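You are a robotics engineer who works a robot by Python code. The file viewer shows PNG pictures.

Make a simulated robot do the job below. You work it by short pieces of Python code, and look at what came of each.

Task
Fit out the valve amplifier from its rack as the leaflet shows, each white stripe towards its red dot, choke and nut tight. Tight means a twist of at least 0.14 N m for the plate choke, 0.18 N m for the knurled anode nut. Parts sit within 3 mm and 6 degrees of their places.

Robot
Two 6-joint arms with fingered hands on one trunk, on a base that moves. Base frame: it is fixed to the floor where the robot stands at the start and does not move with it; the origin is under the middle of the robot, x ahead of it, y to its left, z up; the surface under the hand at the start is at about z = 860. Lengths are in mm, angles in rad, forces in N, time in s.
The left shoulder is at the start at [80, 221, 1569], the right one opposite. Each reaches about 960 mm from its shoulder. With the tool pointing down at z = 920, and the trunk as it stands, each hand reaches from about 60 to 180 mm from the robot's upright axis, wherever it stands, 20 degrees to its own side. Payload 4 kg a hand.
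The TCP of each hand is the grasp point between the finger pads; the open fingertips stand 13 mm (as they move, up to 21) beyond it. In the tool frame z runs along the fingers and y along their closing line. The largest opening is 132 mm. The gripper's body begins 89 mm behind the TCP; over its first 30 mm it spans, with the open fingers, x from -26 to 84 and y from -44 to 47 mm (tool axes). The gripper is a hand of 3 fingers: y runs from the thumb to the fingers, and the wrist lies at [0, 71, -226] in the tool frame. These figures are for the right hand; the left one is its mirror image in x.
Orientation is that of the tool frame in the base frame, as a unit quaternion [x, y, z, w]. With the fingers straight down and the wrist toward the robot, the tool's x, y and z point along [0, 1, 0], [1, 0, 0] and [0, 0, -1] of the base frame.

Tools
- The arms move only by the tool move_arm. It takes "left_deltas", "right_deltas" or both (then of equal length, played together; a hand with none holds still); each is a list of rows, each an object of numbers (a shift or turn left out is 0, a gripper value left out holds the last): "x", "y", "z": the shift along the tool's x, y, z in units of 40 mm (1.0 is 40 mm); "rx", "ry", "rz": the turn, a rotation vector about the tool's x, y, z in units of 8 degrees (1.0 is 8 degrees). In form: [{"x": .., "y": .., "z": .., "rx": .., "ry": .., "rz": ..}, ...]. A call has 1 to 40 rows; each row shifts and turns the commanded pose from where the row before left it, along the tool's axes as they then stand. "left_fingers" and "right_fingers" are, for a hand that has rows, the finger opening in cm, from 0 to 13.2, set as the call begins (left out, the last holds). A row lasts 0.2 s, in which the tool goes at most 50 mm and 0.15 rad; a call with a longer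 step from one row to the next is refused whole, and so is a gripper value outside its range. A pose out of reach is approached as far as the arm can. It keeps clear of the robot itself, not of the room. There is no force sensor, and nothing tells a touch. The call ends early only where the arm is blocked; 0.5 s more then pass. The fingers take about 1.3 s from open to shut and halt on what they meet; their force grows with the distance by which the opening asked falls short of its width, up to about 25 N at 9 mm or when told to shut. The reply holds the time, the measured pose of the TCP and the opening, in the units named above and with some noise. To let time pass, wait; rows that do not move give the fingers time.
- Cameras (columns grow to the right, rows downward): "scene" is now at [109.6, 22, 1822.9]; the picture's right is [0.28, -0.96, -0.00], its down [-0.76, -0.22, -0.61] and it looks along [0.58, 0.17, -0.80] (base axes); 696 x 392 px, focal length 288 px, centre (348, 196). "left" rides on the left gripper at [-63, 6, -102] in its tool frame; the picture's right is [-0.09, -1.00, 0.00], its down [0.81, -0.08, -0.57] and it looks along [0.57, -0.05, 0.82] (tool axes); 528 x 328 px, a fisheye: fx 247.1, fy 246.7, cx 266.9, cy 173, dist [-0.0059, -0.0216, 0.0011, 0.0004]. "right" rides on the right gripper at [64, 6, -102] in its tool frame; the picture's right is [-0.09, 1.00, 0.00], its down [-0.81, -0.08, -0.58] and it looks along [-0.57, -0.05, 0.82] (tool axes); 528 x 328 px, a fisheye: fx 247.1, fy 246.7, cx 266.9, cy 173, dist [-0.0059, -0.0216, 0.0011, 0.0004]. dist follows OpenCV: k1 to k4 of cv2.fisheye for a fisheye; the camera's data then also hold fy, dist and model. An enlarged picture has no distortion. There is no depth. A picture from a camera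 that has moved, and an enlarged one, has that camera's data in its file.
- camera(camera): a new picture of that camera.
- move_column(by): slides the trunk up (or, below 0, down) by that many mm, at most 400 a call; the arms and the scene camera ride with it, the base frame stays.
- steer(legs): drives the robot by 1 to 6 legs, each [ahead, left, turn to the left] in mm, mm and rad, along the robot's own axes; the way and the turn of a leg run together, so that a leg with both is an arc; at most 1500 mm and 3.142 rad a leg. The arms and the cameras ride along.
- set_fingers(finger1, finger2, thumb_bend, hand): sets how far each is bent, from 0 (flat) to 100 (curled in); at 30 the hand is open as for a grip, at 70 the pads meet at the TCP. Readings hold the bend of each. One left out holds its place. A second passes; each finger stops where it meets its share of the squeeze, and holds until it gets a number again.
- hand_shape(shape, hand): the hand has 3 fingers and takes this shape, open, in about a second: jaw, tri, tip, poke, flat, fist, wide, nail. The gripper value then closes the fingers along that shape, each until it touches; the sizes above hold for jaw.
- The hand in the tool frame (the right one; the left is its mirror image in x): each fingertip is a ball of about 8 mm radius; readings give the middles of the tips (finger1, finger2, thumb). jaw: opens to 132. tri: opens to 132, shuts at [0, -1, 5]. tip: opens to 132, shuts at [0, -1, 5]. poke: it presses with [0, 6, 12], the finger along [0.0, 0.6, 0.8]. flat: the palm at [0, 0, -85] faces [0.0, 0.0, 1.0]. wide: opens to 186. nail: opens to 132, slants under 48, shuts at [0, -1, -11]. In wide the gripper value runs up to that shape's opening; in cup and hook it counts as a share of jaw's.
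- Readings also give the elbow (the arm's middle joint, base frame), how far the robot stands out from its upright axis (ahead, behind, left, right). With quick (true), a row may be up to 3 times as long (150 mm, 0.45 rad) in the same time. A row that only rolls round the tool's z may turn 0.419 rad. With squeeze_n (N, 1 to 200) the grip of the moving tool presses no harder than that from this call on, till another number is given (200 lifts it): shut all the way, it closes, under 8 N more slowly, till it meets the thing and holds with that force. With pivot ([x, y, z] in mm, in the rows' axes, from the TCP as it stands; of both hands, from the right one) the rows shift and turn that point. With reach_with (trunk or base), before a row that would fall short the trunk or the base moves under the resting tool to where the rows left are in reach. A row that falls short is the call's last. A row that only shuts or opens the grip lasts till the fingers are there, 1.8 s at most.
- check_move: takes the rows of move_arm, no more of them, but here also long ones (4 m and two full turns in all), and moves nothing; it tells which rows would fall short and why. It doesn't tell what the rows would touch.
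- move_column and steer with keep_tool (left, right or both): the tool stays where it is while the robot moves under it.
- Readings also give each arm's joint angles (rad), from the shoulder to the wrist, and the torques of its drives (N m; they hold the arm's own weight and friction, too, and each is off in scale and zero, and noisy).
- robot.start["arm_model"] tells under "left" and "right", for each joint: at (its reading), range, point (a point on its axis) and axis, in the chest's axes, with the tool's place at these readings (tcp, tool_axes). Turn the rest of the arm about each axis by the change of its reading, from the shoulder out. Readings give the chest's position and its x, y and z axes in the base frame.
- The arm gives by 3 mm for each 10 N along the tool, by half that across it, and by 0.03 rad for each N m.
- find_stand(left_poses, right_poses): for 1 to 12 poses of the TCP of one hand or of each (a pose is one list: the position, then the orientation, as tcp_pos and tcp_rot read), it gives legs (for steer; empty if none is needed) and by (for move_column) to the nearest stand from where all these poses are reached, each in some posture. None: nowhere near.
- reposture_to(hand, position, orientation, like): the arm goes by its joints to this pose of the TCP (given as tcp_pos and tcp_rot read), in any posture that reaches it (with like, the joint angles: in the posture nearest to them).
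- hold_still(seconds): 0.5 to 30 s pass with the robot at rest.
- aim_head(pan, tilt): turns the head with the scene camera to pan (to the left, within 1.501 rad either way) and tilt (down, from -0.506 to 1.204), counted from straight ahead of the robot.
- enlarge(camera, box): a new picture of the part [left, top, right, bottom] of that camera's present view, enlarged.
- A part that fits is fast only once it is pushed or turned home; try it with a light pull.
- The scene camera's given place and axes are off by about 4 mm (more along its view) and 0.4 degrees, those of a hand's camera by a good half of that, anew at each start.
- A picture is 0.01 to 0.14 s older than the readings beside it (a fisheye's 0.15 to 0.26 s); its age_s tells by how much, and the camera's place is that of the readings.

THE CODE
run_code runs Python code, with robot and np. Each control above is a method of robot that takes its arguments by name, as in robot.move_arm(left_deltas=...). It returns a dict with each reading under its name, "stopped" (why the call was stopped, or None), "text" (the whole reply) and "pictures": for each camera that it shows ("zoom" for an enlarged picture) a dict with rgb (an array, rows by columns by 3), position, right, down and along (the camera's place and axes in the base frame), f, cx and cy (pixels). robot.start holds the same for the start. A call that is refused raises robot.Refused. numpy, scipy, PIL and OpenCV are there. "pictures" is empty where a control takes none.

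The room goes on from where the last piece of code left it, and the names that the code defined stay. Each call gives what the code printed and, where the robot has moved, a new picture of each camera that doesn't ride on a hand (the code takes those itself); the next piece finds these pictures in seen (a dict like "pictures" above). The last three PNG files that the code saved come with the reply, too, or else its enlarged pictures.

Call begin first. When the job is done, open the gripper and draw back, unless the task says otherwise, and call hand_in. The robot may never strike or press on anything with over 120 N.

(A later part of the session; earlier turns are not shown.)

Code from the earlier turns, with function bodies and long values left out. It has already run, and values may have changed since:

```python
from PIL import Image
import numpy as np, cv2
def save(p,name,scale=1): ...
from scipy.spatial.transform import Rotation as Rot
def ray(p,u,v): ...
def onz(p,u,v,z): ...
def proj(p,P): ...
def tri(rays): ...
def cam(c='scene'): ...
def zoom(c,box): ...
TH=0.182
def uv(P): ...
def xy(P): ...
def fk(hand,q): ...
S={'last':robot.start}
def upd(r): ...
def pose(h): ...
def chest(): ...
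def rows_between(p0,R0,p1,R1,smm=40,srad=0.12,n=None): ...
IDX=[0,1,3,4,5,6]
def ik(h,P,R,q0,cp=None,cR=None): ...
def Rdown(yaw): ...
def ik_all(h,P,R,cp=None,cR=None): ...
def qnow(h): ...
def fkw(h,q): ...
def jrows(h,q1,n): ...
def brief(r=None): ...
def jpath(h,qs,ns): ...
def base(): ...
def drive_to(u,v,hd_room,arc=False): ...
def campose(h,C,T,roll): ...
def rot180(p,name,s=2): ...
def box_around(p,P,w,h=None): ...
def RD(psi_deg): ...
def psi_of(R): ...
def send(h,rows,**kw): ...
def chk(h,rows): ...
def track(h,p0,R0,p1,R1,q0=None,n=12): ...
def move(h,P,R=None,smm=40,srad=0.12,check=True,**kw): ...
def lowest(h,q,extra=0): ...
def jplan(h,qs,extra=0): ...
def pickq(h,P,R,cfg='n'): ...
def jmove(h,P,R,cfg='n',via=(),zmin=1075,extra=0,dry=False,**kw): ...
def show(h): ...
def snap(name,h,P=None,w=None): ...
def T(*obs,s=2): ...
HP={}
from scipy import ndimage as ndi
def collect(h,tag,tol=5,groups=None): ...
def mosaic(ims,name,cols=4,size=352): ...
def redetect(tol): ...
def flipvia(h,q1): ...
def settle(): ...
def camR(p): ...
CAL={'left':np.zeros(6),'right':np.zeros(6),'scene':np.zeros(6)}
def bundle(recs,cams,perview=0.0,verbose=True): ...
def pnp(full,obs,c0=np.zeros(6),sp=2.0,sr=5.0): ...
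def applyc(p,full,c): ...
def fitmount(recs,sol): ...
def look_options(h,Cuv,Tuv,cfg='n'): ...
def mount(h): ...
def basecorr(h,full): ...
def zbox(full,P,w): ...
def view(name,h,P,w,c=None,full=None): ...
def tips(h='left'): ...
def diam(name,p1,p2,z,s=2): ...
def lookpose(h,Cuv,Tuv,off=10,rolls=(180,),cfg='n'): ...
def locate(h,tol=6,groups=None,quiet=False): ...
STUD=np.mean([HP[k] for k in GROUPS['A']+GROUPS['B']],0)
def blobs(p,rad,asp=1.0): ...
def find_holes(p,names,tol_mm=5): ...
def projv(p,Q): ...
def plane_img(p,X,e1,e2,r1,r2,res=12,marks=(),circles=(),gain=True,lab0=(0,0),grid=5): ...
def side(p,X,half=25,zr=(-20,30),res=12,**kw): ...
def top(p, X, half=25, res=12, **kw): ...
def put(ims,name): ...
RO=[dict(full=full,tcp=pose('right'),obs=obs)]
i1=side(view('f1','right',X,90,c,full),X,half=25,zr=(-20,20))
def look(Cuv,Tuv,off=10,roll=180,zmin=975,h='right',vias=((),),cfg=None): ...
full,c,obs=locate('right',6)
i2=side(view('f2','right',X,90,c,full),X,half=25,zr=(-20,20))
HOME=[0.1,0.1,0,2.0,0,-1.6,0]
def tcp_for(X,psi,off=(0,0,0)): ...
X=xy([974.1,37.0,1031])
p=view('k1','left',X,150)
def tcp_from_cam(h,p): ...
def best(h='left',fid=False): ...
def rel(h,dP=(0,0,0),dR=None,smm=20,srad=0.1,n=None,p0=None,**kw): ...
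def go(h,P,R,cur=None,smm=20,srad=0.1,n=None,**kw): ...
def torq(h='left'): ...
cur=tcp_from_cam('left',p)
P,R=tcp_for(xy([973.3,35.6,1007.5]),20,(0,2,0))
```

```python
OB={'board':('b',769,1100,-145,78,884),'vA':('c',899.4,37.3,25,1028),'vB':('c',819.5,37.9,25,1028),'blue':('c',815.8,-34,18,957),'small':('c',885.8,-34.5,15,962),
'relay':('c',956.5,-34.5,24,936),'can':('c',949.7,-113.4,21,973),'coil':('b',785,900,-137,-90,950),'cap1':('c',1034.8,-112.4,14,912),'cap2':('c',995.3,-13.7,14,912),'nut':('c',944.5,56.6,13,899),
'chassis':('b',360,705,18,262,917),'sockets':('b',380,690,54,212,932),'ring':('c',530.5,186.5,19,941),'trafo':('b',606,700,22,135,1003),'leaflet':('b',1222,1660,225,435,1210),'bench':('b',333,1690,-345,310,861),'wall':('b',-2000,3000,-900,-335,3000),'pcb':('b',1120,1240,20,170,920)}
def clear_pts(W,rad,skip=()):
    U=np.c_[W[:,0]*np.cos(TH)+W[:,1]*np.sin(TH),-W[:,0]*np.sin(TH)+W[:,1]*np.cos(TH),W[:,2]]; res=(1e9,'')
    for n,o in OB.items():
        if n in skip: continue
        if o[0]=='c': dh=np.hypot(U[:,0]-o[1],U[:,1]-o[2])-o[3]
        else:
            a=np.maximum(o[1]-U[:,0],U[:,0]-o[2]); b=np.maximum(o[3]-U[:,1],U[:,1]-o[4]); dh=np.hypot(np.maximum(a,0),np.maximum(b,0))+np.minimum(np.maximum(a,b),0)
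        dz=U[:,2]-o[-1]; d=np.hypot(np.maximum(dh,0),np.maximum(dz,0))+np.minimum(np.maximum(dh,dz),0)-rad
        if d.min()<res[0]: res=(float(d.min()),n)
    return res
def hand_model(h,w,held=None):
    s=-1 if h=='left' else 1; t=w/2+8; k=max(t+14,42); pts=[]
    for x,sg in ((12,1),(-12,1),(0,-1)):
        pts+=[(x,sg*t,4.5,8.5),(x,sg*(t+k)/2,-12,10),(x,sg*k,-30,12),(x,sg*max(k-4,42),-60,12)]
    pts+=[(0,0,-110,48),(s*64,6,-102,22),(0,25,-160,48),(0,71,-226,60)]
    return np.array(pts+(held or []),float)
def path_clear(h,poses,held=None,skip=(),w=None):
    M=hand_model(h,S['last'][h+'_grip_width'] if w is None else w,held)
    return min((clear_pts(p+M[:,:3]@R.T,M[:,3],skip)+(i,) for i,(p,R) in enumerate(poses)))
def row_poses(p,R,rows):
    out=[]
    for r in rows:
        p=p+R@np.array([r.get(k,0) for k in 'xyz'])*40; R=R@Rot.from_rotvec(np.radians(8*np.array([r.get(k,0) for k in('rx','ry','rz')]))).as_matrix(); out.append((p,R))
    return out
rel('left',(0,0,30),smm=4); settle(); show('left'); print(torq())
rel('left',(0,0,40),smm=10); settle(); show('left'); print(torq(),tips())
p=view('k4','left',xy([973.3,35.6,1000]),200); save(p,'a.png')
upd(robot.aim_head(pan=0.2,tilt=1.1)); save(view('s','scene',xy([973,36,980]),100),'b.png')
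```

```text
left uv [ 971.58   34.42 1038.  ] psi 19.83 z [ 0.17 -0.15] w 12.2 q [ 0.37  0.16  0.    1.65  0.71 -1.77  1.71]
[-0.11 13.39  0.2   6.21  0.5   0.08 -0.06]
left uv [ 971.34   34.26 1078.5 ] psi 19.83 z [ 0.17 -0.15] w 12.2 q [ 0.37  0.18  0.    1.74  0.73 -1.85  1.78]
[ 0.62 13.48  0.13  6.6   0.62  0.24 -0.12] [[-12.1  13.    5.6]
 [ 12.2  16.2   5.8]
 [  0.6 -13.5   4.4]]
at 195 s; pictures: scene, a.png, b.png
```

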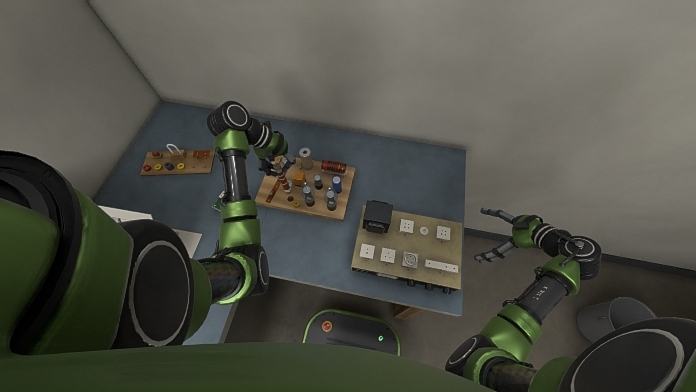

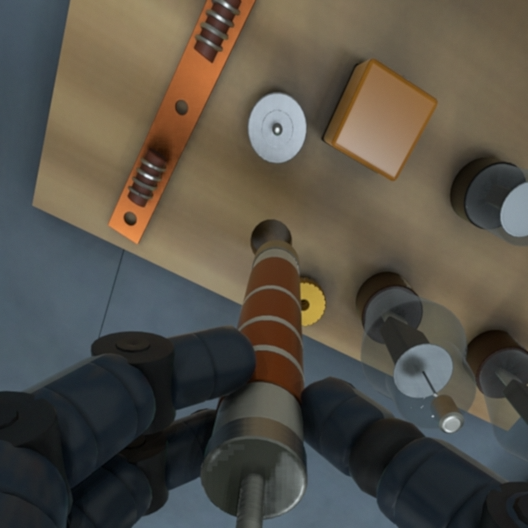

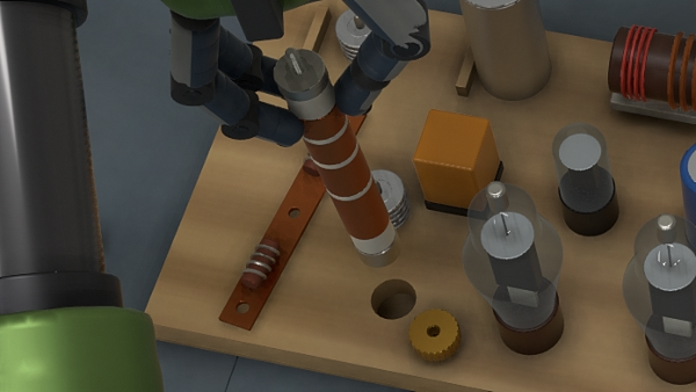

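```python
def cart(h,wps,held=None,skip=(),minc=12,smm=30,srad=0.1,dry=False,**kw):
    p,R=pose(h); p0,R0=p,R; rows=[]; q=qnow(h); mm=9
    for P1,R1 in wps:
        q,m=track(h,p,R,P1,R1,q); mm=min(mm,m)
        if q is None: raise RuntimeError('no track to %s'%uv(P1))
        rows+=rows_between(p,R,P1,R1,smm,srad); p,R=P1,R1
    cl=path_clear(h,row_poses(p0,R0,rows),held,skip); print('rows',len(rows),'clear',cl,'margin %.2f'%mm,'q',q)
    if dry: return
    if cl[0]<minc: raise RuntimeError('too near')
    chk(h,rows); return send(h,rows,**kw)
def W(u,v,z,psi): return xy([u,v,z]),RD(psi)
CHOKE=[(0,3,z,12) for z in range(0,140,12)]
cart('left',[W(975,100,1100,40),W(950,160,1110,48),W(760,200,1110,25),W(560,170,1110,10),W(493,76.5,1110,25)],CHOKE); settle(); show('left')
full,c,obs=locate('right',4)
X=STUD+[0,0,30]
put([side(view('e','right',X,110,c,full),X,half=30,zr=(-50,35),res=8),np.asarray(view('o','left',STUD+[0,0,30],120)['rgb'])],'a.png')
```

```text
rows 25 clear (28.79185564358582, 'ring', 20) margin 0.17 q [-0.72  0.32  0.    1.63  0.28 -1.31  2.74]
left uv [ 495.3    76.92 1110.  ] psi 24.90 z [-0.27  0.21] w 12.2 q [-0.72  0.31  0.    1.66  0.28 -1.33  2.75]
locate right 16 ABCLR d [-2.35  1.15 -0.06 -1.34 -1.65  0.45] rms 0.07
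side view right right=uv [-0.13 -0.99] elev 20 res 8
at 202 s; pictures: scene, a.png
```

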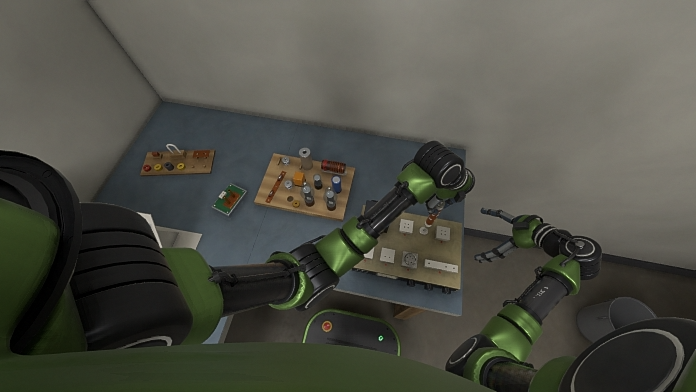

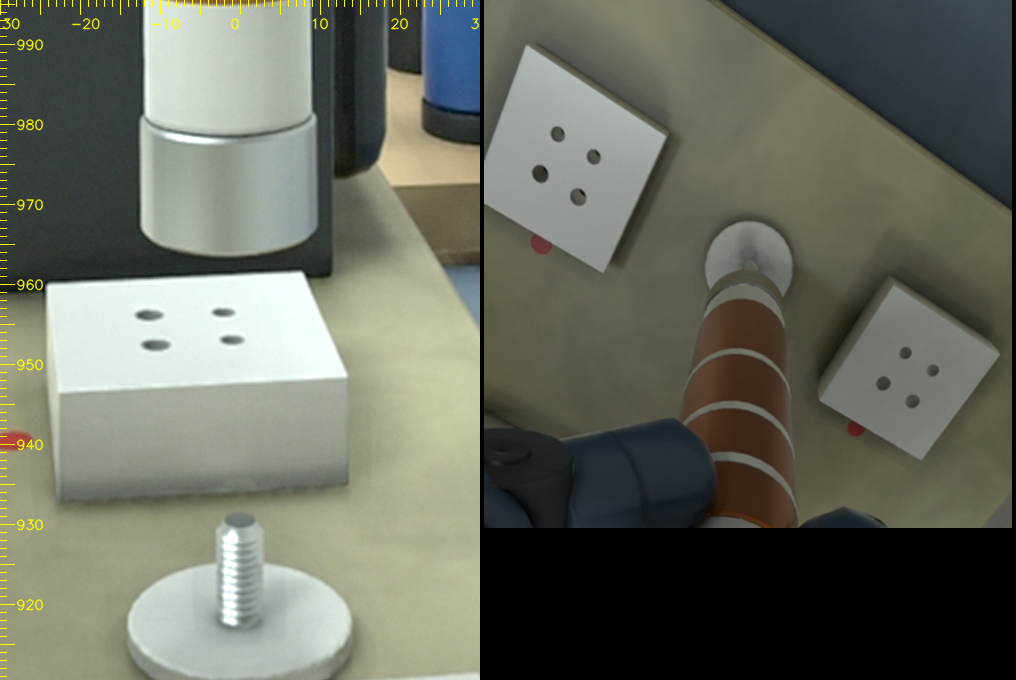

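```python
def strips(h,X,zs,half=20,dz=12,res=10,w=90,loc=None,tag=''):
    full,c,obs=loc or locate(h,3); ims=[]
    for z in zs:
        Y=np.array([X[0],X[1],z]); p=view(h+tag+str(z),h,Y,w,c,full); ims.append(side(p,Y,half=half,zr=(-dz,dz),res=res))
    S['loc_'+h]=(full,c,obs); S['e1_'+h]=S['e1']; S['pos_'+h]=applyc(full,full,c)
    return np.concatenate(ims[::-1],0)
a=strips('right',STUD,[972,1020,1125],dz=14); b=strips('left',STUD,[975,1020,1130],dz=14,w=130)
put([a,b],'a.png'); cur=tcp_from_cam('left',S['pos_left']); print(uv(cur[0]),uv(cur[1][:,2])*1000)
```

```text
locate right 16 ABCLR d [-2.38  1.16 -0.08 -1.31 -1.55  0.44] rms 0.08
side view right right=uv [-0.13 -0.99] elev 18 res 10
side view right right=uv [-0.13 -0.99] elev 8 res 10
side view right right=uv [-0.13 -0.99] elev -15 res 10
locate left 14 ABCLR d [ 0.43 -0.65 -0.51 -0.96 -1.39  1.06] rms 0.05
side view left right=uv [0.86 0.51] elev 75 res 10
side view left right=uv [0.86 0.51] elev 72 res 10
side view left right=uv [0.86 0.51] elev 53 res 10
[ 495.02   76.26 1110.9 ] [  -4.44    5.07 -999.98]
at 202 s; pictures: a.png
```

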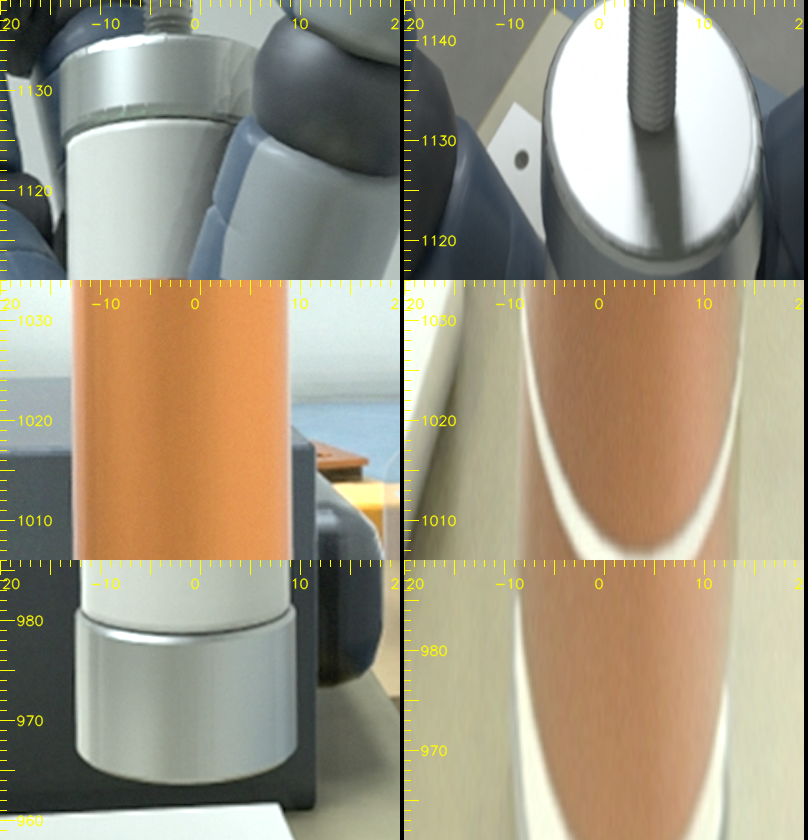

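```python
def lat_plane(h,X,m,z):
    """vertical-ish plane of sight through the lateral reading m at height z"""
    o=S['pos_'+h]['position']; Y=np.array([X[0],X[1],z])+m*S['e1_'+h]; d=Y-o; return o,d/np.linalg.norm(d)
def point_at(X,z,mr,ml,hr='right',hl='left'):
    A=[];b=[]
    for h,m in((hr,mr),(hl,ml)):
        o,d=lat_plane(h,X,m,z); n=np.array([d[1],-d[0]]); A.append(n); b.append(n@o[:2])
    return np.r_[np.linalg.solve(A,b),z]
def align_rot(a,b=(0,0,1.)):
    a=np.array(a)/np.linalg.norm(a); c=np.cross(a,b); s=np.linalg.norm(c)
    return np.eye(3) if s<1e-9 else Rot.from_rotvec(c/s*np.arcsin(s)).as_matrix()
def Rz(deg): return Rot.from_rotvec([0,0,np.radians(deg)]).as_matrix()
def about(cur,Xfrom,Xto,dR):
    p,R=cur; return np.array(Xto)+dR@(p-Xfrom),dR@R
B=point_at(STUD,967.6,-1.3,1.6); Tp=point_at(STUD,1134,-3.25,4.8); print(uv(B),uv(Tp))
dR=Rz(8)@align_rot(Tp-B); P,R=about(cur,B,STUD+[0,0,3],dR)
go('left',P,R,cur,smm=6); settle(); show('left')
a=strips('right',STUD,[932,1095],dz=16); b=strips('left',STUD,[945,1100],dz=16,w=130)
put([a,b],'a.png'); cur=tcp_from_cam('left',S['pos_left']); print(uv(cur[0]),uv(P),uv(cur[1][:,2])*1000,uv(R[:,2])*1000)
```

```text
[494.6   77.65 967.6 ] [ 497.37   79.29 1134.  ]
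left uv [ 489.44   72.71 1076.5 ] psi 32.90 z [0.76 0.73] w 12.2 q [-0.74  0.31  0.    1.57  0.17 -1.22  2.88]
locate right 14 ABCLR d [-2.25  1.28 -0.   -1.28 -1.76  0.16] rms 0.14
side view right right=uv [-0.13 -0.99] elev 26 res 10
side view right right=uv [-0.13 -0.99] elev -8 res 10
locate left 13 ABCR d [ 0.33 -0.12  0.49 -0.64 -1.98  1.1 ] rms 0.05
side view left right=uv [0.86 0.52] elev 75 res 10
side view left right=uv [0.86 0.52] elev 52 res 10
[ 489.7    73.29 1076.29] [ 491.87   73.44 1076.86] [  14.38   14.25 -999.79] [  10.     16.49 -999.81]
at 205 s; pictures: scene, a.png
```

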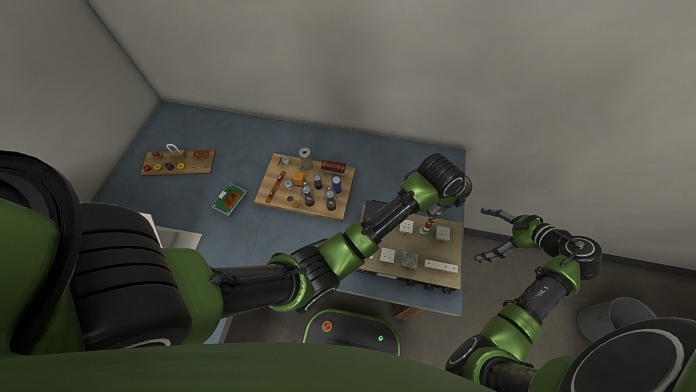

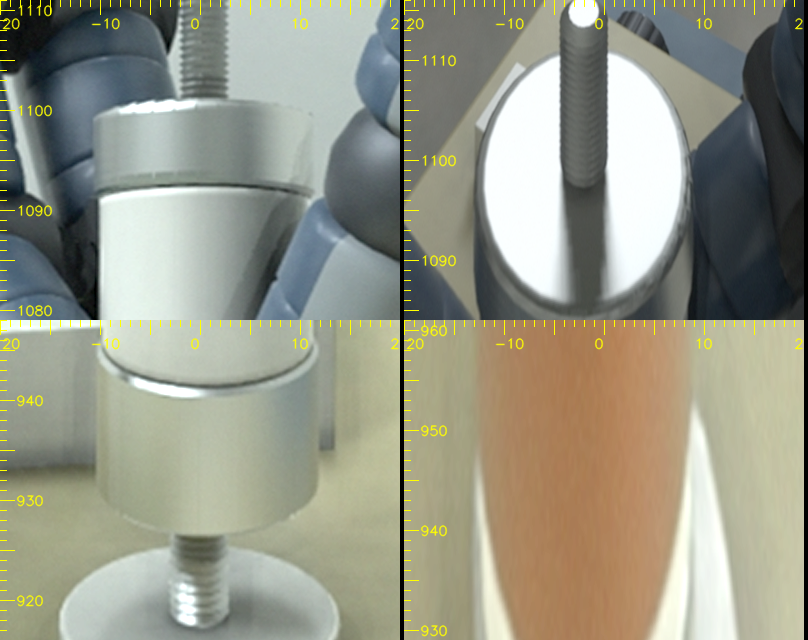

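```python
def fidpose(h='left'):
    full,c,obs=locate(h,3,quiet=True); S['nobs']=len(obs); p=applyc(full,full,c); S['pos_'+h]=p; S['loc_'+h]=(full,c,obs); return tcp_from_cam(h,p)
def err_at(cur,P,R,off):
    a=cur[0]+cur[1]@off; b=P+R@off
    return uv(b-a),uv(Rot.from_matrix(R@cur[1].T).as_rotvec()*1000)
def servo(P,R,off=np.zeros(3),n=5,tol=0.2,rtol=4,h='left',gain=1.0,zonly=False,pose_fn=None):
    """bring the tool point off to where the pose P,R would put it"""
    pose_fn=pose_fn or fidpose
    for i in range(n+1):
        cur=pose_fn(h); e,w=err_at(cur,P,R,off); print('  servo',i,'n',S['nobs'],'err',e,'rot',w)
        if i==n or (np.linalg.norm(e[:2])<tol and abs(e[2])<2*tol and np.linalg.norm(w)<rtol): break
        dR=R@cur[1].T if np.linalg.norm(w)>rtol else np.eye(3)
        a=cur[0]+cur[1]@off; P1,R1=about(cur,a,a+xy(e)*gain,dR)
        send(h,rows_between(cur[0],cur[1],P1,R1,6,0.05)); settle()
    return cur
B=point_at(STUD,932.4,0.75,-2.0); Tp=point_at(STUD,1100,0.4,-2.05); print(uv(B),uv(Tp))
OFF=cur[1].T@(B-cur[0]); print('foot in tool',OFF)
P,R=about(cur,B,STUD+[0,0,2],align_rot(Tp-B))
cur=servo(P,R,OFF,n=6)
save(np.zeros((8,8,3)) if 0 else {'rgb':np.zeros((8,8,3))},'z.png')
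```

```text
[491.34  76.01 932.4 ] [ 491.03   76.4  1100.  ]
foot in tool [  0.8    0.01 143.92]
  servo 0 n 13 err [2.07 0.48 0.2 ] rot [ 2.27  1.86 -0.  ]
  servo 1 n 13 err [-0.3  -0.31 -0.09] rot [ 2.95  0.87 -0.27]
  servo 2 n 13 err [-0.24 -0.28 -0.14] rot [ 2.88  0.76 -0.21]
  servo 3 n 13 err [-0.24 -0.28 -0.13] rot [ 2.86  0.87 -0.16]
  servo 4 n 13 err [0.32 0.44 0.3 ] rot [ 3.6   1.15 -0.4 ]
  servo 5 n 13 err [-0.26 -0.97 -0.26] rot [ 2.98  1.26 -0.09]
  servo 6 n 13 err [0.09 0.83 0.17] rot [ 3.47  0.93 -0.39]
at 212 s; pictures: scene, z.png
```

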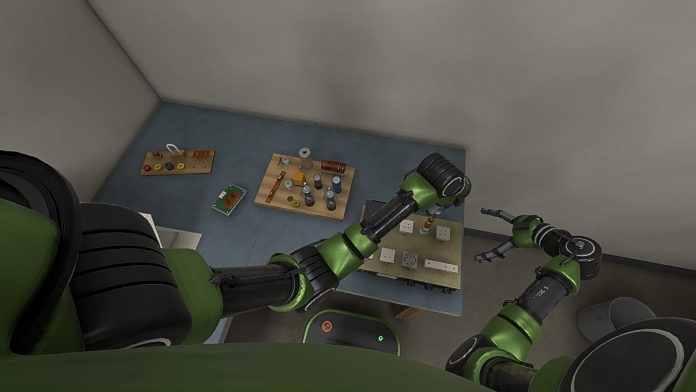

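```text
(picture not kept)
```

```python
def sv(P,R,off=np.zeros(3),n=4,tol=0.2,rtol=5,h='left',back=(2.0,-1.5,4.0),pose_fn=None,force=True):
    pose_fn=pose_fn or fidpose; bk=xy(back)
    for i in range(n+1):
        cur=pose_fn(h); e,w=err_at(cur,P,R,off); print('  sv',i,'n',S['nobs'],'err',e,'rot',w)
        if i==n or ((i>0 or not force) and np.linalg.norm(e[:2])<tol and abs(e[2])<3*tol and np.linalg.norm(w)<rtol): break
        dR=R@cur[1].T if np.linalg.norm(w)>rtol*0.8 else np.eye(3)
        a=cur[0]+cur[1]@off; P1,R1=about(cur,a,a+xy(e),dR)
        send(h,rows_between(cur[0],cur[1],P1+bk,R1,8,0.05)+[{}]+rows_between(P1+bk,R1,P1,R1,n=2)); upd(robot.hold_still(seconds=0.5))
    return cur
cur=sv(P,R,OFF,n=5,tol=0.05)
Image.new('RGB',(4,4)).save('z.png')
```

```text
sv 0 n 13 err [0.08 0.83 0.16] rot [ 3.49  0.91 -0.41]
  sv 1 n 13 err [-0.32  0.25  0.11] rot [ 3.09  0.53 -0.34]
  sv 2 n 13 err [ 0.73  0.41 -0.08] rot [ 2.66  0.65 -0.41]
  sv 3 n 13 err [ 0.63 -0.11 -0.34] rot [ 3.    0.62 -0.26]
  sv 4 n 13 err [-0.24  0.23  0.17] rot [ 2.92  1.29 -0.16]
  sv 5 n 13 err [-0.05 -0.67 -0.01] rot [ 2.83  1.34 -0.15]
at 220 s; pictures: scene
```

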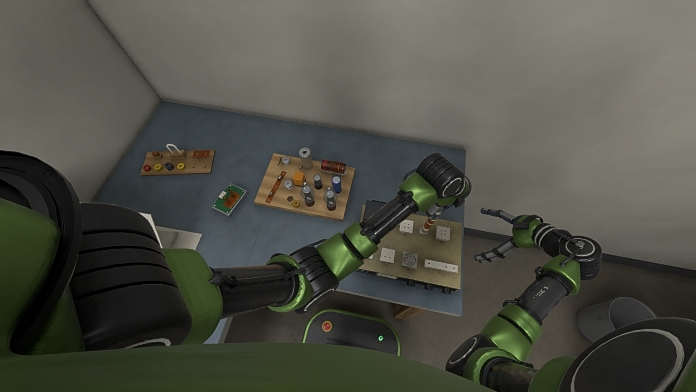

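```python
def pe(tag):
    cur=fidpose(); e,w=err_at(cur,P,R,OFF); print(tag,e,w,uv(pose('left')[0]),S['last']['chest position']); return cur
for i in range(2): upd(robot.hold_still(seconds=2)); pe('wait')
for i in range(2): send('left',[{}]); pe('null')
for i in range(4): send('left',[dict(z=-0.1),{},dict(z=0.05),dict(z=0.05)]); pe('updown')
for i in range(6): rel('left',xy([0,0.3,0]),n=1); pe('v+0.3')
for i in range(6): rel('left',xy([0,-0.3,0]),n=1); pe('v-0.3')
Image.new('RGB',(4,4)).save('z.png')
```

```text
wait [-0.06 -0.64 -0.03] [ 2.72  1.33 -0.24] [ 492.03   74.07 1075.5 ] [543.9, 656.1, 1582.5]
wait [-0.07 -0.62 -0.06] [ 2.73  1.23 -0.26] [ 492.03   74.07 1075.5 ] [543.9, 656.1, 1582.5]
null [-0.06 -0.63 -0.04] [ 2.83  1.24 -0.26] [ 492.03   74.07 1075.5 ] [543.9, 656.1, 1582.5]
null [-0.05 -0.63 -0.05] [ 2.74  1.18 -0.23] [ 492.03   74.07 1075.5 ] [543.9, 656.1, 1582.5]
updown [-0.41 -1.04 -1.64] [2.89 3.05 0.42] [ 491.31   75.11 1077.  ] [543.9, 656.0, 1582.5]
updown [-0.26 -1.16 -2.08] [2.84 2.32 0.11] [ 491.25   75.33 1077.1 ] [543.9, 656.0, 1582.5]
updown [-0.18 -1.41 -2.3 ] [2.98 2.12 0.26] [ 491.6    75.57 1076.5 ] [544.0, 656.1, 1582.5]
updown [-1.   -0.97 -2.32] [ 2.22  1.12 -0.2 ] [ 492.61   74.47 1077.  ] [544.0, 656.0, 1582.5]
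v+0.3 [-0.53 -0.98 -0.24] [ 2.86  1.19 -0.39] [ 492.61   74.47 1076.8 ] [543.9, 656.1, 1582.5]
v+0.3 [-0.69 -1.04  0.04] [ 3.11  1.83 -0.1 ] [ 493.8    75.37 1075.2 ] [543.9, 656.1, 1582.5]
v+0.3 [-1.17 -2.24  0.24] [ 2.54  0.91 -0.25] [ 493.3    75.97 1076.6 ] [543.9, 656.1, 1582.5]
v+0.3 [-0.62 -1.76 -0.05] [ 4.21  1.35 -0.13] [ 491.54   76.9  1077.  ] [543.9, 656.1, 1582.5]
v+0.3 [-0.44 -2.2   0.12] [ 3.74  2.03 -0.14] [ 491.37   76.53 1076.6 ] [543.9, 656.0, 1582.5]
v+0.3 [-0.27 -1.87  0.16] [ 4.01  1.6  -0.12] [ 491.37   76.53 1076.7 ] [543.9, 656.1, 1582.5]
v-0.3 [-0.25 -1.9   0.18] [ 4.16  1.8  -0.06] [ 491.37   76.53 1076.7 ] [543.9, 656.1, 1582.5]
v-0.3 [-0.28 -1.89  0.15] [ 4.28  1.63 -0.16] [ 491.91   76.73 1077.3 ] [543.9, 656.1, 1582.5]
v-0.3 [-0.9  -2.11 -0.41] [ 3.12  1.16 -0.2 ] [ 492.97   75.83 1076.7 ] [543.9, 656.1, 1582.5]
v-0.3 [-0.55 -2.14 -0.04] [ 3.23  1.58 -0.11] [ 492.02   75.09 1077.4 ] [543.9, 656.1, 1582.5]
v-0.3 [-0.42 -1.28 -0.76] [3.35 1.19 0.  ] [ 492.08   74.87 1077.4 ] [543.9, 656.0, 1582.5]
v-0.3 [-0.48 -1.15 -0.7 ] [ 2.17  0.89 -0.44] [ 492.54   74.07 1077.  ] [543.9, 656.1, 1582.5]
at 235 s; pictures: scene
```

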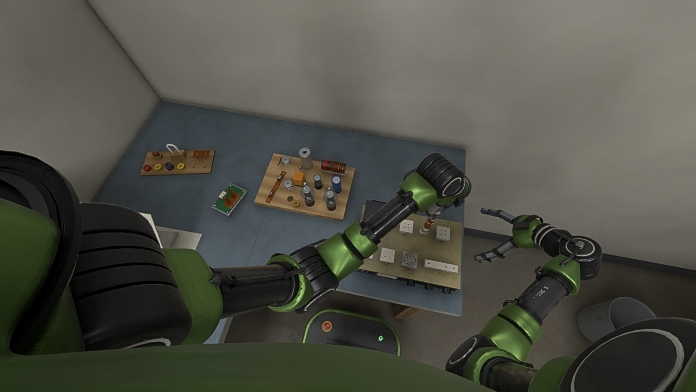

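```python
full,c,obs=locate('right',3); box=zbox(applyc(full,full,c),STUD+[0,0,8],88); pr=applyc(zoom('right',box),full,c)
print(camR(zoom('right',box)).T@camR(full))
import io,contextlib
def foot_lat():
    p=dict(pr); p['rgb']=zoom('right',box)['rgb']
    e1=S['e1_right']; a=np.arange(-16,16,0.05); Q=STUD+a[None,:,None]*e1+np.arange(5,11,0.2)[:,None,None]*np.array([0,0,1.]); m=projv(p,Q).astype(np.float32)
    g=cv2.remap(np.asarray(p['rgb']).astype(np.float32).mean(2),m[...,0],m[...,1],cv2.INTER_CUBIC).mean(0); d=np.abs(ndi.gaussian_filter1d(g,3,order=1))
    i=np.argmax(d[:180]); return round(a[i]+11,2)
def pe(tag):
    upd(robot.hold_still(seconds=1.0)); cur=fidpose(); e,w=err_at(cur,P,R,OFF); print(tag,e,w,'right cam',foot_lat(),uv(pose('left')[0])); return cur
pe('start')
for i in range(4): send('left',[dict(z=-0.1),{},dict(z=0.05),dict(z=0.05)]); pe('updown')
for i in range(6): rel('left',xy([0,-0.3,0]),n=1); pe('v-0.3')
for i in range(3): rel('left',xy([0,0.3,0]),n=1); pe('v+0.3')
Image.new('RGB',(4,4)).save('z.png')
```

```text
locate right 12 BCLR d [-2.28  1.18  0.1  -1.53 -1.54  0.35] rms 0.06
[[ 1.  0.  0.]
 [ 0.  1. -0.]
 [ 0. -0.  1.]]
start [-0.29 -0.18 -0.23] [ 1.96  1.65 -0.04] right cam -1.7 [ 492.6    73.86 1076.9 ]
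updown [-1.06 -0.59  0.21] [ 3.54  1.02 -0.29] right cam -2.2 [ 492.19   74.34 1076.  ]
updown [-1.32 -0.82  0.05] [ 3.2   0.9  -0.29] right cam -1.3 [ 492.44   74.6  1076.2 ]
updown [-0.47 -0.79  0.14] [ 3.42  0.92 -0.2 ] right cam -1.5 [ 492.43   75.11 1076.2 ]
updown [-0.03 -0.13  0.19] [ 3.69  1.08 -0.09] right cam -0.75 [ 491.47   74.88 1076.1 ]
v-0.3 [-0.46  0.54 -0.1 ] [3.1  1.6  0.01] right cam -0.1 [ 492.2    73.32 1077.4 ]
v-0.3 [-0.52  0.51 -0.07] [3.44 2.06 0.  ] right cam -0.2 [ 492.2    73.32 1077.4 ]
v-0.3 [-0.47  1.51  0.15] [ 3.58  1.03 -0.2 ] right cam 0.85 [ 491.99   71.63 1076.4 ]
v-0.3 [-0.47  1.5   0.16] [ 3.65  1.16 -0.1 ] right cam 0.85 [ 491.99   71.63 1076.4 ]
v-0.3 [-0.47  1.49  0.14] [ 3.7   1.08 -0.13] right cam 0.85 [ 491.99   71.63 1076.4 ]
v-0.3 [-0.47  1.5   0.13] [ 3.78  1.09 -0.16] right cam 0.85 [ 491.99   71.63 1076.4 ]
v+0.3 [-0.45  1.5   0.12] [ 3.79  1.02 -0.1 ] right cam 0.55 [ 491.99   71.63 1076.4 ]
v+0.3 [ 0.1   0.52 -0.54] [ 3.41  1.12 -0.11] right cam -0.4 [ 491.76   74.22 1077.2 ]
v+0.3 [-0.5   0.23 -0.02] [2.81 2.26 0.03] right cam -0.75 [ 492.24   73.52 1077.1 ]
at 257 s; pictures: scene
```

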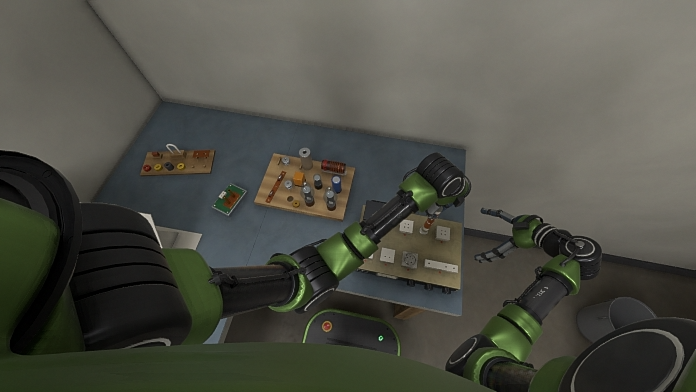

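```python
def settle(t=0.9): upd(robot.hold_still(seconds=t))
def servo(P,R,off=np.zeros(3),n=6,tol=0.35,rtol=5,h='left',gain=0.7,pose_fn=None,ztol=0.8):
    pose_fn=pose_fn or fidpose
    for i in range(n+1):
        cur=pose_fn(h); e,w=err_at(cur,P,R,off); done=np.linalg.norm(e[:2])<tol and abs(e[2])<ztol and np.linalg.norm(w)<rtol
        if done or i==n: print('  servo',i,'n',S['nobs'],'err',e,'rot',w); break
        dR=R@cur[1].T if np.linalg.norm(w)>rtol*0.8 else np.eye(3)
        a=cur[0]+cur[1]@off; P1,R1=about(cur,a,a+xy(e)*(1 if np.linalg.norm(e)>1.5 else gain),dR)
        send(h,rows_between(cur[0],cur[1],P1,R1,6,0.05)); settle()
    return cur
cur=servo(P,R,OFF)
def foot(tag=''):
    cur=fidpose(); f=cur[0]+cur[1]@OFF; print(tag,'foot-target',uv(f-TGT),'torq',torq()); return cur
TGT=STUD.copy(); tot=0
for d in (2,1.5,1.5,1.5):
    rel('left',(0,0,-d),smm=0.8); settle(); tot+=d; foot('down %.1f'%tot)
a=strips('right',STUD,[930],dz=16); put([a],'a.png')
```

```text
servo 1 n 13 err [-0.14  0.27  0.25] rot [2.36 1.83 0.05]
down 2.0 foot-target [-0.14 -0.2   0.43] torq [-0.15 16.69  0.27  6.58  0.12  0.53 -0.04]
down 3.5 foot-target [ 0.13 -0.06 -2.05] torq [ 0.13 16.88 -0.04  6.94  0.2   0.56 -0.06]
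down 5.0 foot-target [-0.26 -0.07 -3.23] torq [-0.11 16.98  0.42  6.75  0.17  0.58 -0.16]
down 6.5 foot-target [ 0.43  0.14 -4.53] torq [ 0.35 16.8   0.22  6.81  0.2   0.49 -0.12]
locate: too few holes
side view right right=uv [-0.14 -0.99] elev 26 res 10
at 265 s; pictures: scene, a.png
```

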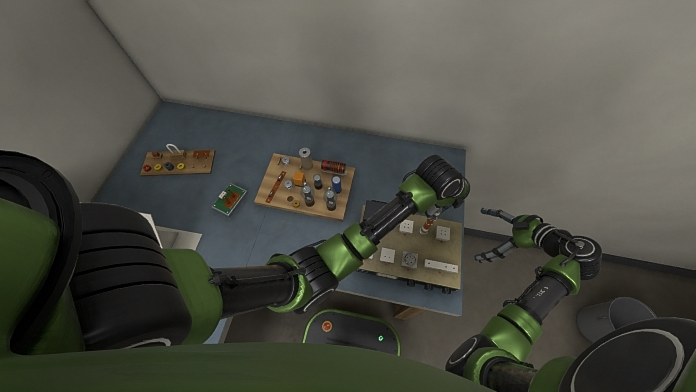

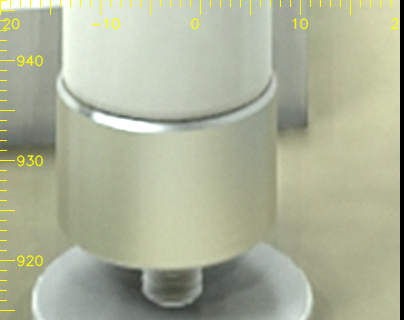

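```python
CAL['right']=CAL['right']+np.array([-1.3,0.7,0.1,-1.2,-1.0,0.1])
def jac(h,q=None):
    q=qnow(h) if q is None else q; p,R=fkw(h,q); J=[]
    for i in IDX:
        d=np.zeros(7); d[i]=1e-4; p1,R1=fkw(h,q+d); J.append(np.r_[(p1-p)/1e-4/1000,Rot.from_matrix(R1@R.T).as_rotvec()/1e-4])
    return np.array(J)
SIG=np.array([0.35,0.4,0.25,0.08,0.08,0.06])
def force(t0,h='left'):
    """force of the hand on the world (u,v,z), from the drives' torques"""
    J=jac(h); d=(torq(h)-t0)[IDX]; A=np.r_[J/SIG[:,None],np.c_[np.zeros((3,3)),np.eye(3)/0.15]]
    w=np.linalg.lstsq(A,np.r_[d/SIG,0,0,0],rcond=None)[0]; return uv(w[:3])
T0=torq()
def foot(tag=''):
    cur=fidpose(); f=cur[0]+cur[1]@OFF; F=force(T0); print(tag,'foot-target',uv(f-TGT),'F',np.round(F,1),'psi %.1f'%psi_of(cur[1]),'n',S['nobs']); return cur,F
for d in (1.2,)*5:
    rel('left',(0,0,-d),smm=0.8); settle(); tot+=d; cur,F=foot('down %.1f'%tot)
    if F[2]<-4: break
a=strips('right',STUD,[930],dz=16); put([a],'a.png')
```

```text
down 7.7 foot-target [ 0.13  0.2  -5.96] F [-0.1 -0.  -0.2] psi 32.8 n 13
down 8.9 foot-target [ 0.15  0.16 -6.03] F [0.5 1.1 0.3] psi 32.8 n 13
down 10.1 foot-target [ 0.73  0.52 -7.06] F [0.4 1.1 0.7] psi 32.8 n 13
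down 11.3 foot-target [ 1.08 -0.19 -7.74] F [-0.   0.8 -2.8] psi 32.8 n 13
down 12.5 foot-target [ 0.45 -0.18 -8.14] F [ 0.4  0.9 -3.8] psi 32.8 n 13
locate right 14 ABCLR d [-1.03  0.34 -0.09 -1.06 -0.36  0.31] rms 0.39
side view right right=uv [-0.13 -0.99] elev 26 res 10
at 273 s; pictures: scene, a.png
```

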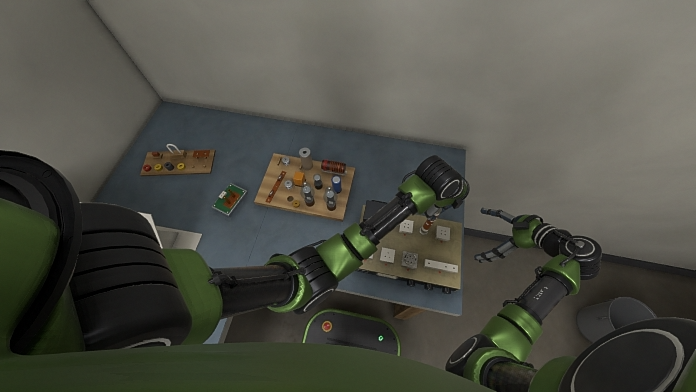

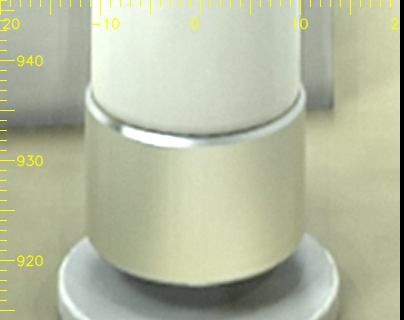

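```python
def twist_rows(cur,X,deg,dz=0,step=5):
    n=int(np.ceil(abs(deg)/step)); rows=[]; p,R=cur
    for i in range(1,n+1):
        dR=Rz(deg*i/n); p1=X+dR@(cur[0]-X)+[0,0,dz*i/n]; R1=dR@cur[1]; rows+=rows_between(p,R,p1,R1,n=1); p,R=p1,R1
    return rows
def gtorque(h='left'):
    return torq(h)
cur=fidpose()
for k in range(3):
    rows=twist_rows(cur,STUD,-28,-0.1,4); chk('left',rows); send('left',rows); settle()
    cur=fidpose(); f=cur[0]+cur[1]@OFF; print('foot',uv(f-TGT),'tcp axis',uv(cur[0]+cur[1]@np.array([1.9,3.0,0])-STUD)[:2],'psi %.1f'%psi_of(cur[1]),torq(),S['nobs'],tips().tolist())
a=strips('right',STUD,[930,1090],dz=16); put([a],'a.png'); show('left')
```

```text
foot [-0.28  0.08 -8.09] tcp axis [0.48 0.33] psi 4.8 [-0.49 13.41  0.26  4.95  0.33 -0.21  0.09] 9 [[-11.9, 11.6, 5.1], [11.9, 15.4, 5.0], [0.2, -13.8, 4.5]]
foot [-0.65  1.04 -8.25] tcp axis [0.76 0.25] psi -23.2 [ 0.01 14.36  0.36  4.01  0.35 -0.42  0.18] 11 [[-11.9, 11.6, 5.1], [11.9, 15.4, 5.0], [0.2, -13.8, 4.5]]
foot [-0.15  0.86 -8.17] tcp axis [0.05 0.95] psi -51.0 [-0.46 15.66 -0.15  4.71  0.39 -0.23  0.02] 9 [[-11.9, 11.6, 5.1], [11.9, 15.4, 5.0], [0.2, -13.8, 4.5]]
locate right 14 ABCLR d [-1.    0.39 -0.2  -1.04 -0.6   0.25] rms 0.37
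side view right right=uv [-0.13 -0.99] elev 26 res 10
side view right right=uv [-0.13 -0.99] elev -7 res 10
left uv [ 490.62   76.87 1066.5 ] psi -50.79 z [ 0.98 -0.58] w 12.6 q [-0.66  0.52  0.    1.22  0.69 -1.84  1.5 ]
at 282 s; pictures: scene, a.png
```

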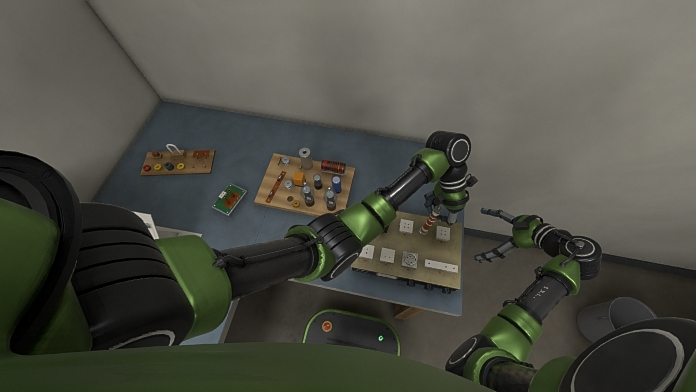

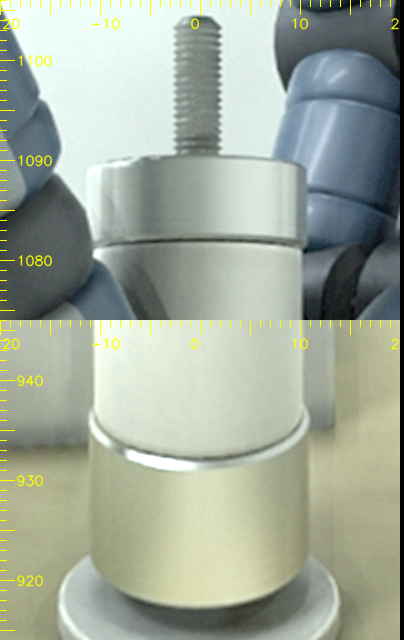

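```python
_pnp=pnp
def pnp(full,obs,c0=np.zeros(6),sp=2.0,sr=5.0):
    obs=dict(obs)
    for it in range(4):
        c,e=_pnp(full,obs,c0,sp,sr); R=camR(full); o=full['position']+R@c[:3]; dR=R@Rot.from_rotvec(c[3:]/1000).as_matrix()@R.T
        r={k:np.linalg.norm(np.cross(HP[k]-o,dR@d)) for k,d in obs.items()}; k=max(r,key=r.get)
        if r[k]<0.25 or len(obs)<=5: break
        del obs[k]
    return c,e
def profile(p,X,lat,zr,dz=0.05):
    d=X-p['position']; d[2]=0; d/=np.linalg.norm(d); e1=np.array([d[1],-d[0],0]); a=np.arange(lat[0],lat[1],0.2); z=np.arange(zr[0],zr[1],dz)
    Q=np.array([X[0],X[1],0])+a[None,:,None]*e1+z[:,None,None]*np.array([0,0,1.]); m=projv(p,Q).astype(np.float32)
    return z,cv2.remap(np.asarray(p['rgb']).astype(np.float32).mean(2),m[...,0],m[...,1],cv2.INTER_CUBIC).mean(1)
def choke_z():
    full,c,obs=locate('right',3,quiet=True); p=view('cz','right',STUD+[0,0,-2],88,c,full)
    z,g=profile(p,STUD,(-3,3),(925,935)); d=ndi.gaussian_filter1d(g,2,order=1); return round(z[np.argmin(d)],2)
def grip(w,sq=None,h='left'):
    kw={h+'_fingers':w}
    if sq: kw['squeeze_n']=sq
    upd(robot.move_arm(**{h+'_deltas':[{}]},**kw))
def stroke(X,ztcp,yoff,a0,a1,sq,wopen,feed=-0.3,press=0.6,off_x=0):
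    grip(wopen); cur=fidpose()
    rows=twist_rows(cur,X,a0-psi_of(cur[1]),0,7); chk('left',rows); send('left',rows); settle(0.6)
    P,R=tcp_for([X[0],X[1],ztcp],a0,(off_x,yoff,0)); cur=servo(P,R,n=3,tol=0.6,rtol=8,ztol=1.0)
    grip(0,sq); settle(0.6); t1=torq(); tp=tips()
    rows=rows_between(cur[0],cur[1],cur[0]-[0,0,press],cur[1],n=1)+twist_rows(cur,X,a1-a0,feed,5); chk('left',rows); send('left',rows); settle(0.6)
    print('tips',tp[:,1],'->',tips()[:,1],'torq',torq(),'psi',round(psi_of(pose('left')[1]),1))
print(choke_z())
grip(4.2); settle(); print('open',choke_z(),torq())
for k in range(2):
    stroke(STUD,1064,3.0,33,-57,12,4.2); print('z',choke_z())
a=strips('right',STUD,[930,1090],dz=16); put([a],'a.png'); show('left')
```

```text
931.9
open 931.85 [-0.4  19.48  0.01  6.16  0.52  0.09 -0.11]
  servo 3 n 13 err [-0.16  0.78  0.04] rot [ 3.64  2.79 -0.23]
tips [ 14.4  15.8 -14. ] -> [ 14.4  15.8 -14. ] torq [-0.52 23.33  0.38  7.75  0.92  0.11 -0.23] psi -56.9
z 931.65
  servo 2 n 13 err [-0.35 -0.09 -0.41] rot [ 1.85  0.84 -0.41]
tips [ 14.4  14.7 -14. ] -> [ 14.4  14.7 -14. ] torq [-0.09 20.79  0.12  6.94  0.68  0.37 -0.39] psi -57.0
z 931.35
locate right 14 ABCLR d [-0.99  0.28 -0.   -1.13 -0.29  0.41] rms 0.06
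side view right right=uv [-0.13 -0.99] elev 26 res 10
side view right right=uv [-0.13 -0.99] elev -7 res 10
left uv [ 491.3    78.37 1063.  ] psi -57.00 z [ 0.25 -0.07] w 13.9 q [-0.66  0.53  0.    1.18  0.69 -1.89  1.4 ]
at 317 s; pictures: scene, a.png
```

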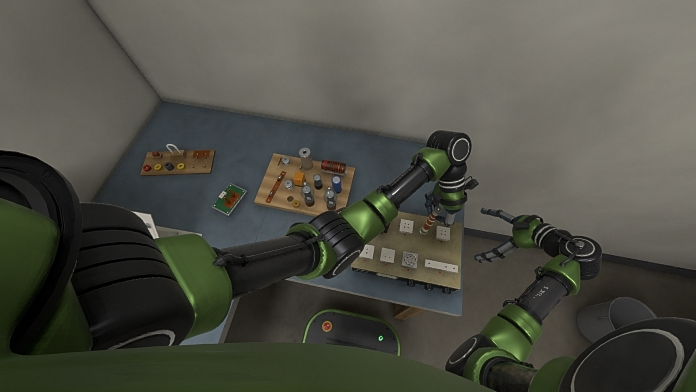

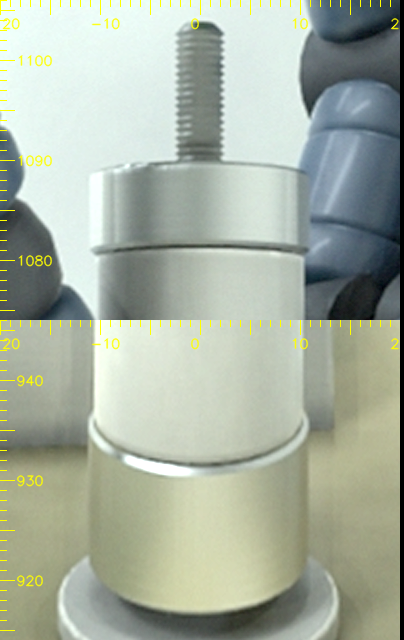

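```python
zs=[931.35]
for k in range(8):
    with contextlib.redirect_stdout(io.StringIO()) as f: stroke(STUD,1063,3.0,34,-58,12,4.2,feed=-1.0)
    zs.append(choke_z()); print(f.getvalue().splitlines()[-1],'z',zs[-1])
    if S['last'].get('stopped') or (len(zs)>2 and zs[-3]-zs[-1]<0.2): break
Image.new('RGB',(4,4)).save('z.png')
```

```text
tips [ 13.8  15.1 -14.6] -> [ 13.8  14.8 -14. ] torq [-0.54 18.27  0.38  5.98  0.43  0.03 -0.22] psi -57.9 z 931.15
tips [ 16.5  15.4 -14.9] -> [ 15.2  13.9 -14.3] torq [ 1.22 21.17  0.84  6.24  0.12  0.71 -0.55] psi -58.1 z 930.85
tips [ 14.1  15.2 -15.4] -> [ 14.   13.8 -15.4] torq [-0.48 18.86  0.    6.18  0.57  0.18 -0.23] psi -57.9 z 930.6
tips [ 16.   15.9 -14.1] -> [ 16.   15.9 -13. ] torq [-1.05 18.24  0.54  5.11  0.74  0.11 -0.28] psi -58.1 z 930.35
tips [ 14.8  14.4 -14.6] -> [ 14.8  14.4 -15. ] torq [-1.52 15.99  0.55  5.25  0.58 -0.52  0.2 ] psi -57.8 z 930.05
tips [ 14.4  15.7 -15.8] -> [ 14.4  15.7 -13.9] torq [-1.14 20.87  0.14  6.36  0.68  0.59 -0.52] psi -58.1 z 929.8
tips [ 13.8  14.3 -14.7] -> [ 13.8  13.1 -14.7] torq [-1.1  20.87  0.95  6.05  0.76  0.48 -0.5 ] psi -58.0 z 929.55
tips [ 15.3  16.4 -14.8] -> [ 16.2  16.4 -13.1] torq [ 0.05 17.03 -0.21  4.91  0.48 -0.36  0.16] psi -57.9 z 929.3
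at 441 s; pictures: scene
```

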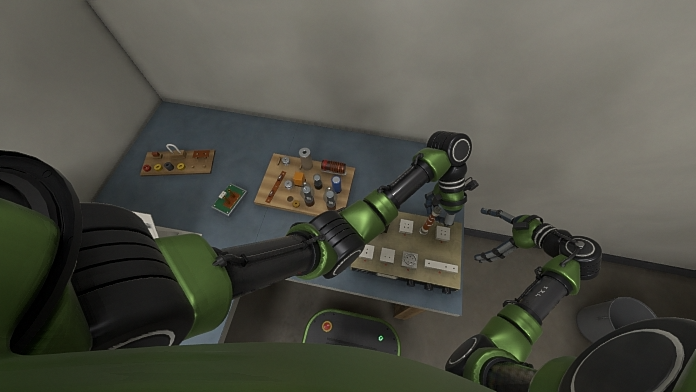

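```python
def wrench(t1,t0,X,h='left'):
    J=jac(h); w=np.linalg.solve(J,(t1-t0)[IDX]); p,_=pose(h)
    M=w[3:]+np.cross((p-np.array([X[0],X[1],p[2]]))/1000,w[:3]); return uv(w[:3]),uv(M)
def release_wrench(X,w=4.2):
    t1=torq(); grip(w); settle(0.6); F,M=wrench(t1,torq(),X); return 'F %s M %s'%(np.round(F,1),np.round(M,2))
print(release_wrench(STUD))
for k in range(8):
    with contextlib.redirect_stdout(io.StringIO()) as f: stroke(STUD,1062,3.0,34,-58,12,4.2,feed=-1.0)
    s=release_wrench(STUD); zs.append(choke_z()); print(s,'z',zs[-1])
    if S['last'].get('stopped') or (zs[-2]-zs[-1]<0.08): break
a=strips('right',STUD,[930,1090],dz=16); put([a],'a.png')
```

```text
F [ 3.   3.4 -2. ] M [-0.19  0.53  0.32]
F [ 0.4 -2.  -2.2] M [-0.26  0.12 -0.11] z 929.05
F [ 2.  -0.6  0.5] M [-0.88  0.63  0.13] z 928.8
F [ 0.9  3.7 -1.8] M [-0.03  0.01  0.09] z 928.5
F [-1.1  2.6 -2.3] M [-0.69  0.33  0.13] z 928.25
F [-1.7 -9.8 -4.2] M [ 1.26 -0.37 -0.55] z 928.0
F [-10.2 -10.9  -2.5] M [ 0.64 -0.52 -1.02] z 927.95
locate right 13 ABCLR d [-1.41  0.06 -0.29 -1.08 -0.21  0.6 ] rms 0.06
side view right right=uv [-0.13 -0.99] elev 26 res 10
side view right right=uv [-0.13 -0.99] elev -7 res 10
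at 539 s; pictures: scene, a.png
```

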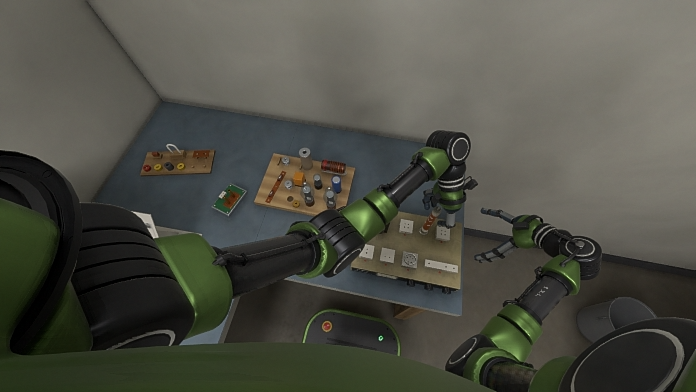

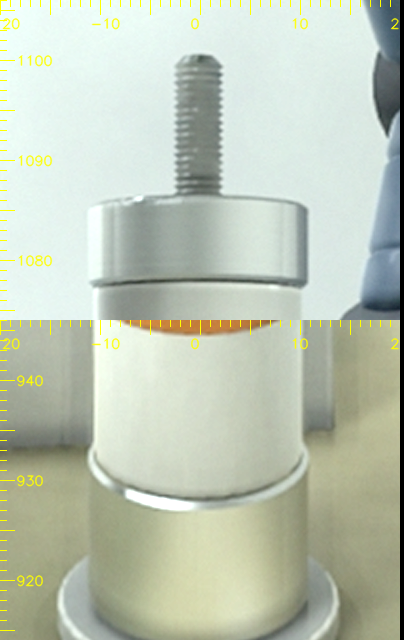

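```python
def tighten(X,ztcp,yoff,a0,deg,sq,wopen,steps=4):
    grip(wopen); cur=fidpose()
    if abs(a0-psi_of(cur[1]))>1:
        rows=twist_rows(cur,X,a0-psi_of(cur[1]),0,7); chk('left',rows); send('left',rows); settle(0.6)
    P,R=tcp_for([X[0],X[1],ztcp],a0,(0,yoff,0)); cur=servo(P,R,n=5,tol=0.4,rtol=8,ztol=1.0); t0=torq(); ps0=psi_of(cur[1])
    grip(0,sq); settle(); c=fidpose(); print('gripped dpsi mrad %.1f'%(np.radians(psi_of(c[1])-ps0)*1000),wrench(torq(),t0,X),tips()[:,1])
    for i in range(1,steps+1):
        send('left',twist_rows(c,X,-deg/steps,0,1.5)); settle(); c=fidpose()
        print('turn',-deg*i/steps,'lag mrad %.1f'%(np.radians(psi_of(c[1])-ps0+deg*i/steps)*1000),wrench(torq(),t0,X),tips()[:,1],S['nobs'])
    t1=torq(); grip(wopen); settle(); c2=fidpose()
    print('released: springback mrad %.1f'%(np.radians(psi_of(c2[1])-psi_of(c[1]))*1000),'shift',uv(c2[0]-c[0]),wrench(t1,torq(),X))
tighten(STUD,1062,3.0,15,16,18,4.2); print(choke_z())
Image.new('RGB',(4,4)).save('z.png')
```

```text
servo 2 n 12 err [-0.02 -0.31  0.33] rot [-0.61  0.91  0.81]
gripped dpsi mrad -0.6 (array([ 0.98,  0.95, -0.2 ]), array([-0.32,  0.37,  0.15])) [ 15.7  13.9 -14. ]
turn -4.0 lag mrad 3.9 (array([-1.94, -1.11,  3.31]), array([ 0.2 , -0.1 , -0.06])) [ 15.7  13.9 -14. ] 11
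turn -8.0 lag mrad 9.5 (array([-1.8 , -1.96, -0.54]), array([ 0.39, -0.03, -0.33])) [ 15.7  13.9 -14. ] 11
turn -12.0 lag mrad 10.7 (array([-0.34,  3.91,  0.56]), array([-0.33,  0.22, -0.07])) [ 15.7  12.3 -14. ] 8
turn -16.0 lag mrad 10.1 (array([-3.69, -1.97, -0.91]), array([ 0.38, -0.38, -0.4 ])) [ 16.   12.3 -14. ] 8
released: springback mrad -5.4 shift [-0.13  0.21  0.34] (array([-4.38, -3.09, -1.24]), array([ 0.56, -0.57, -0.39]))
927.95
at 558 s; pictures: scene
```

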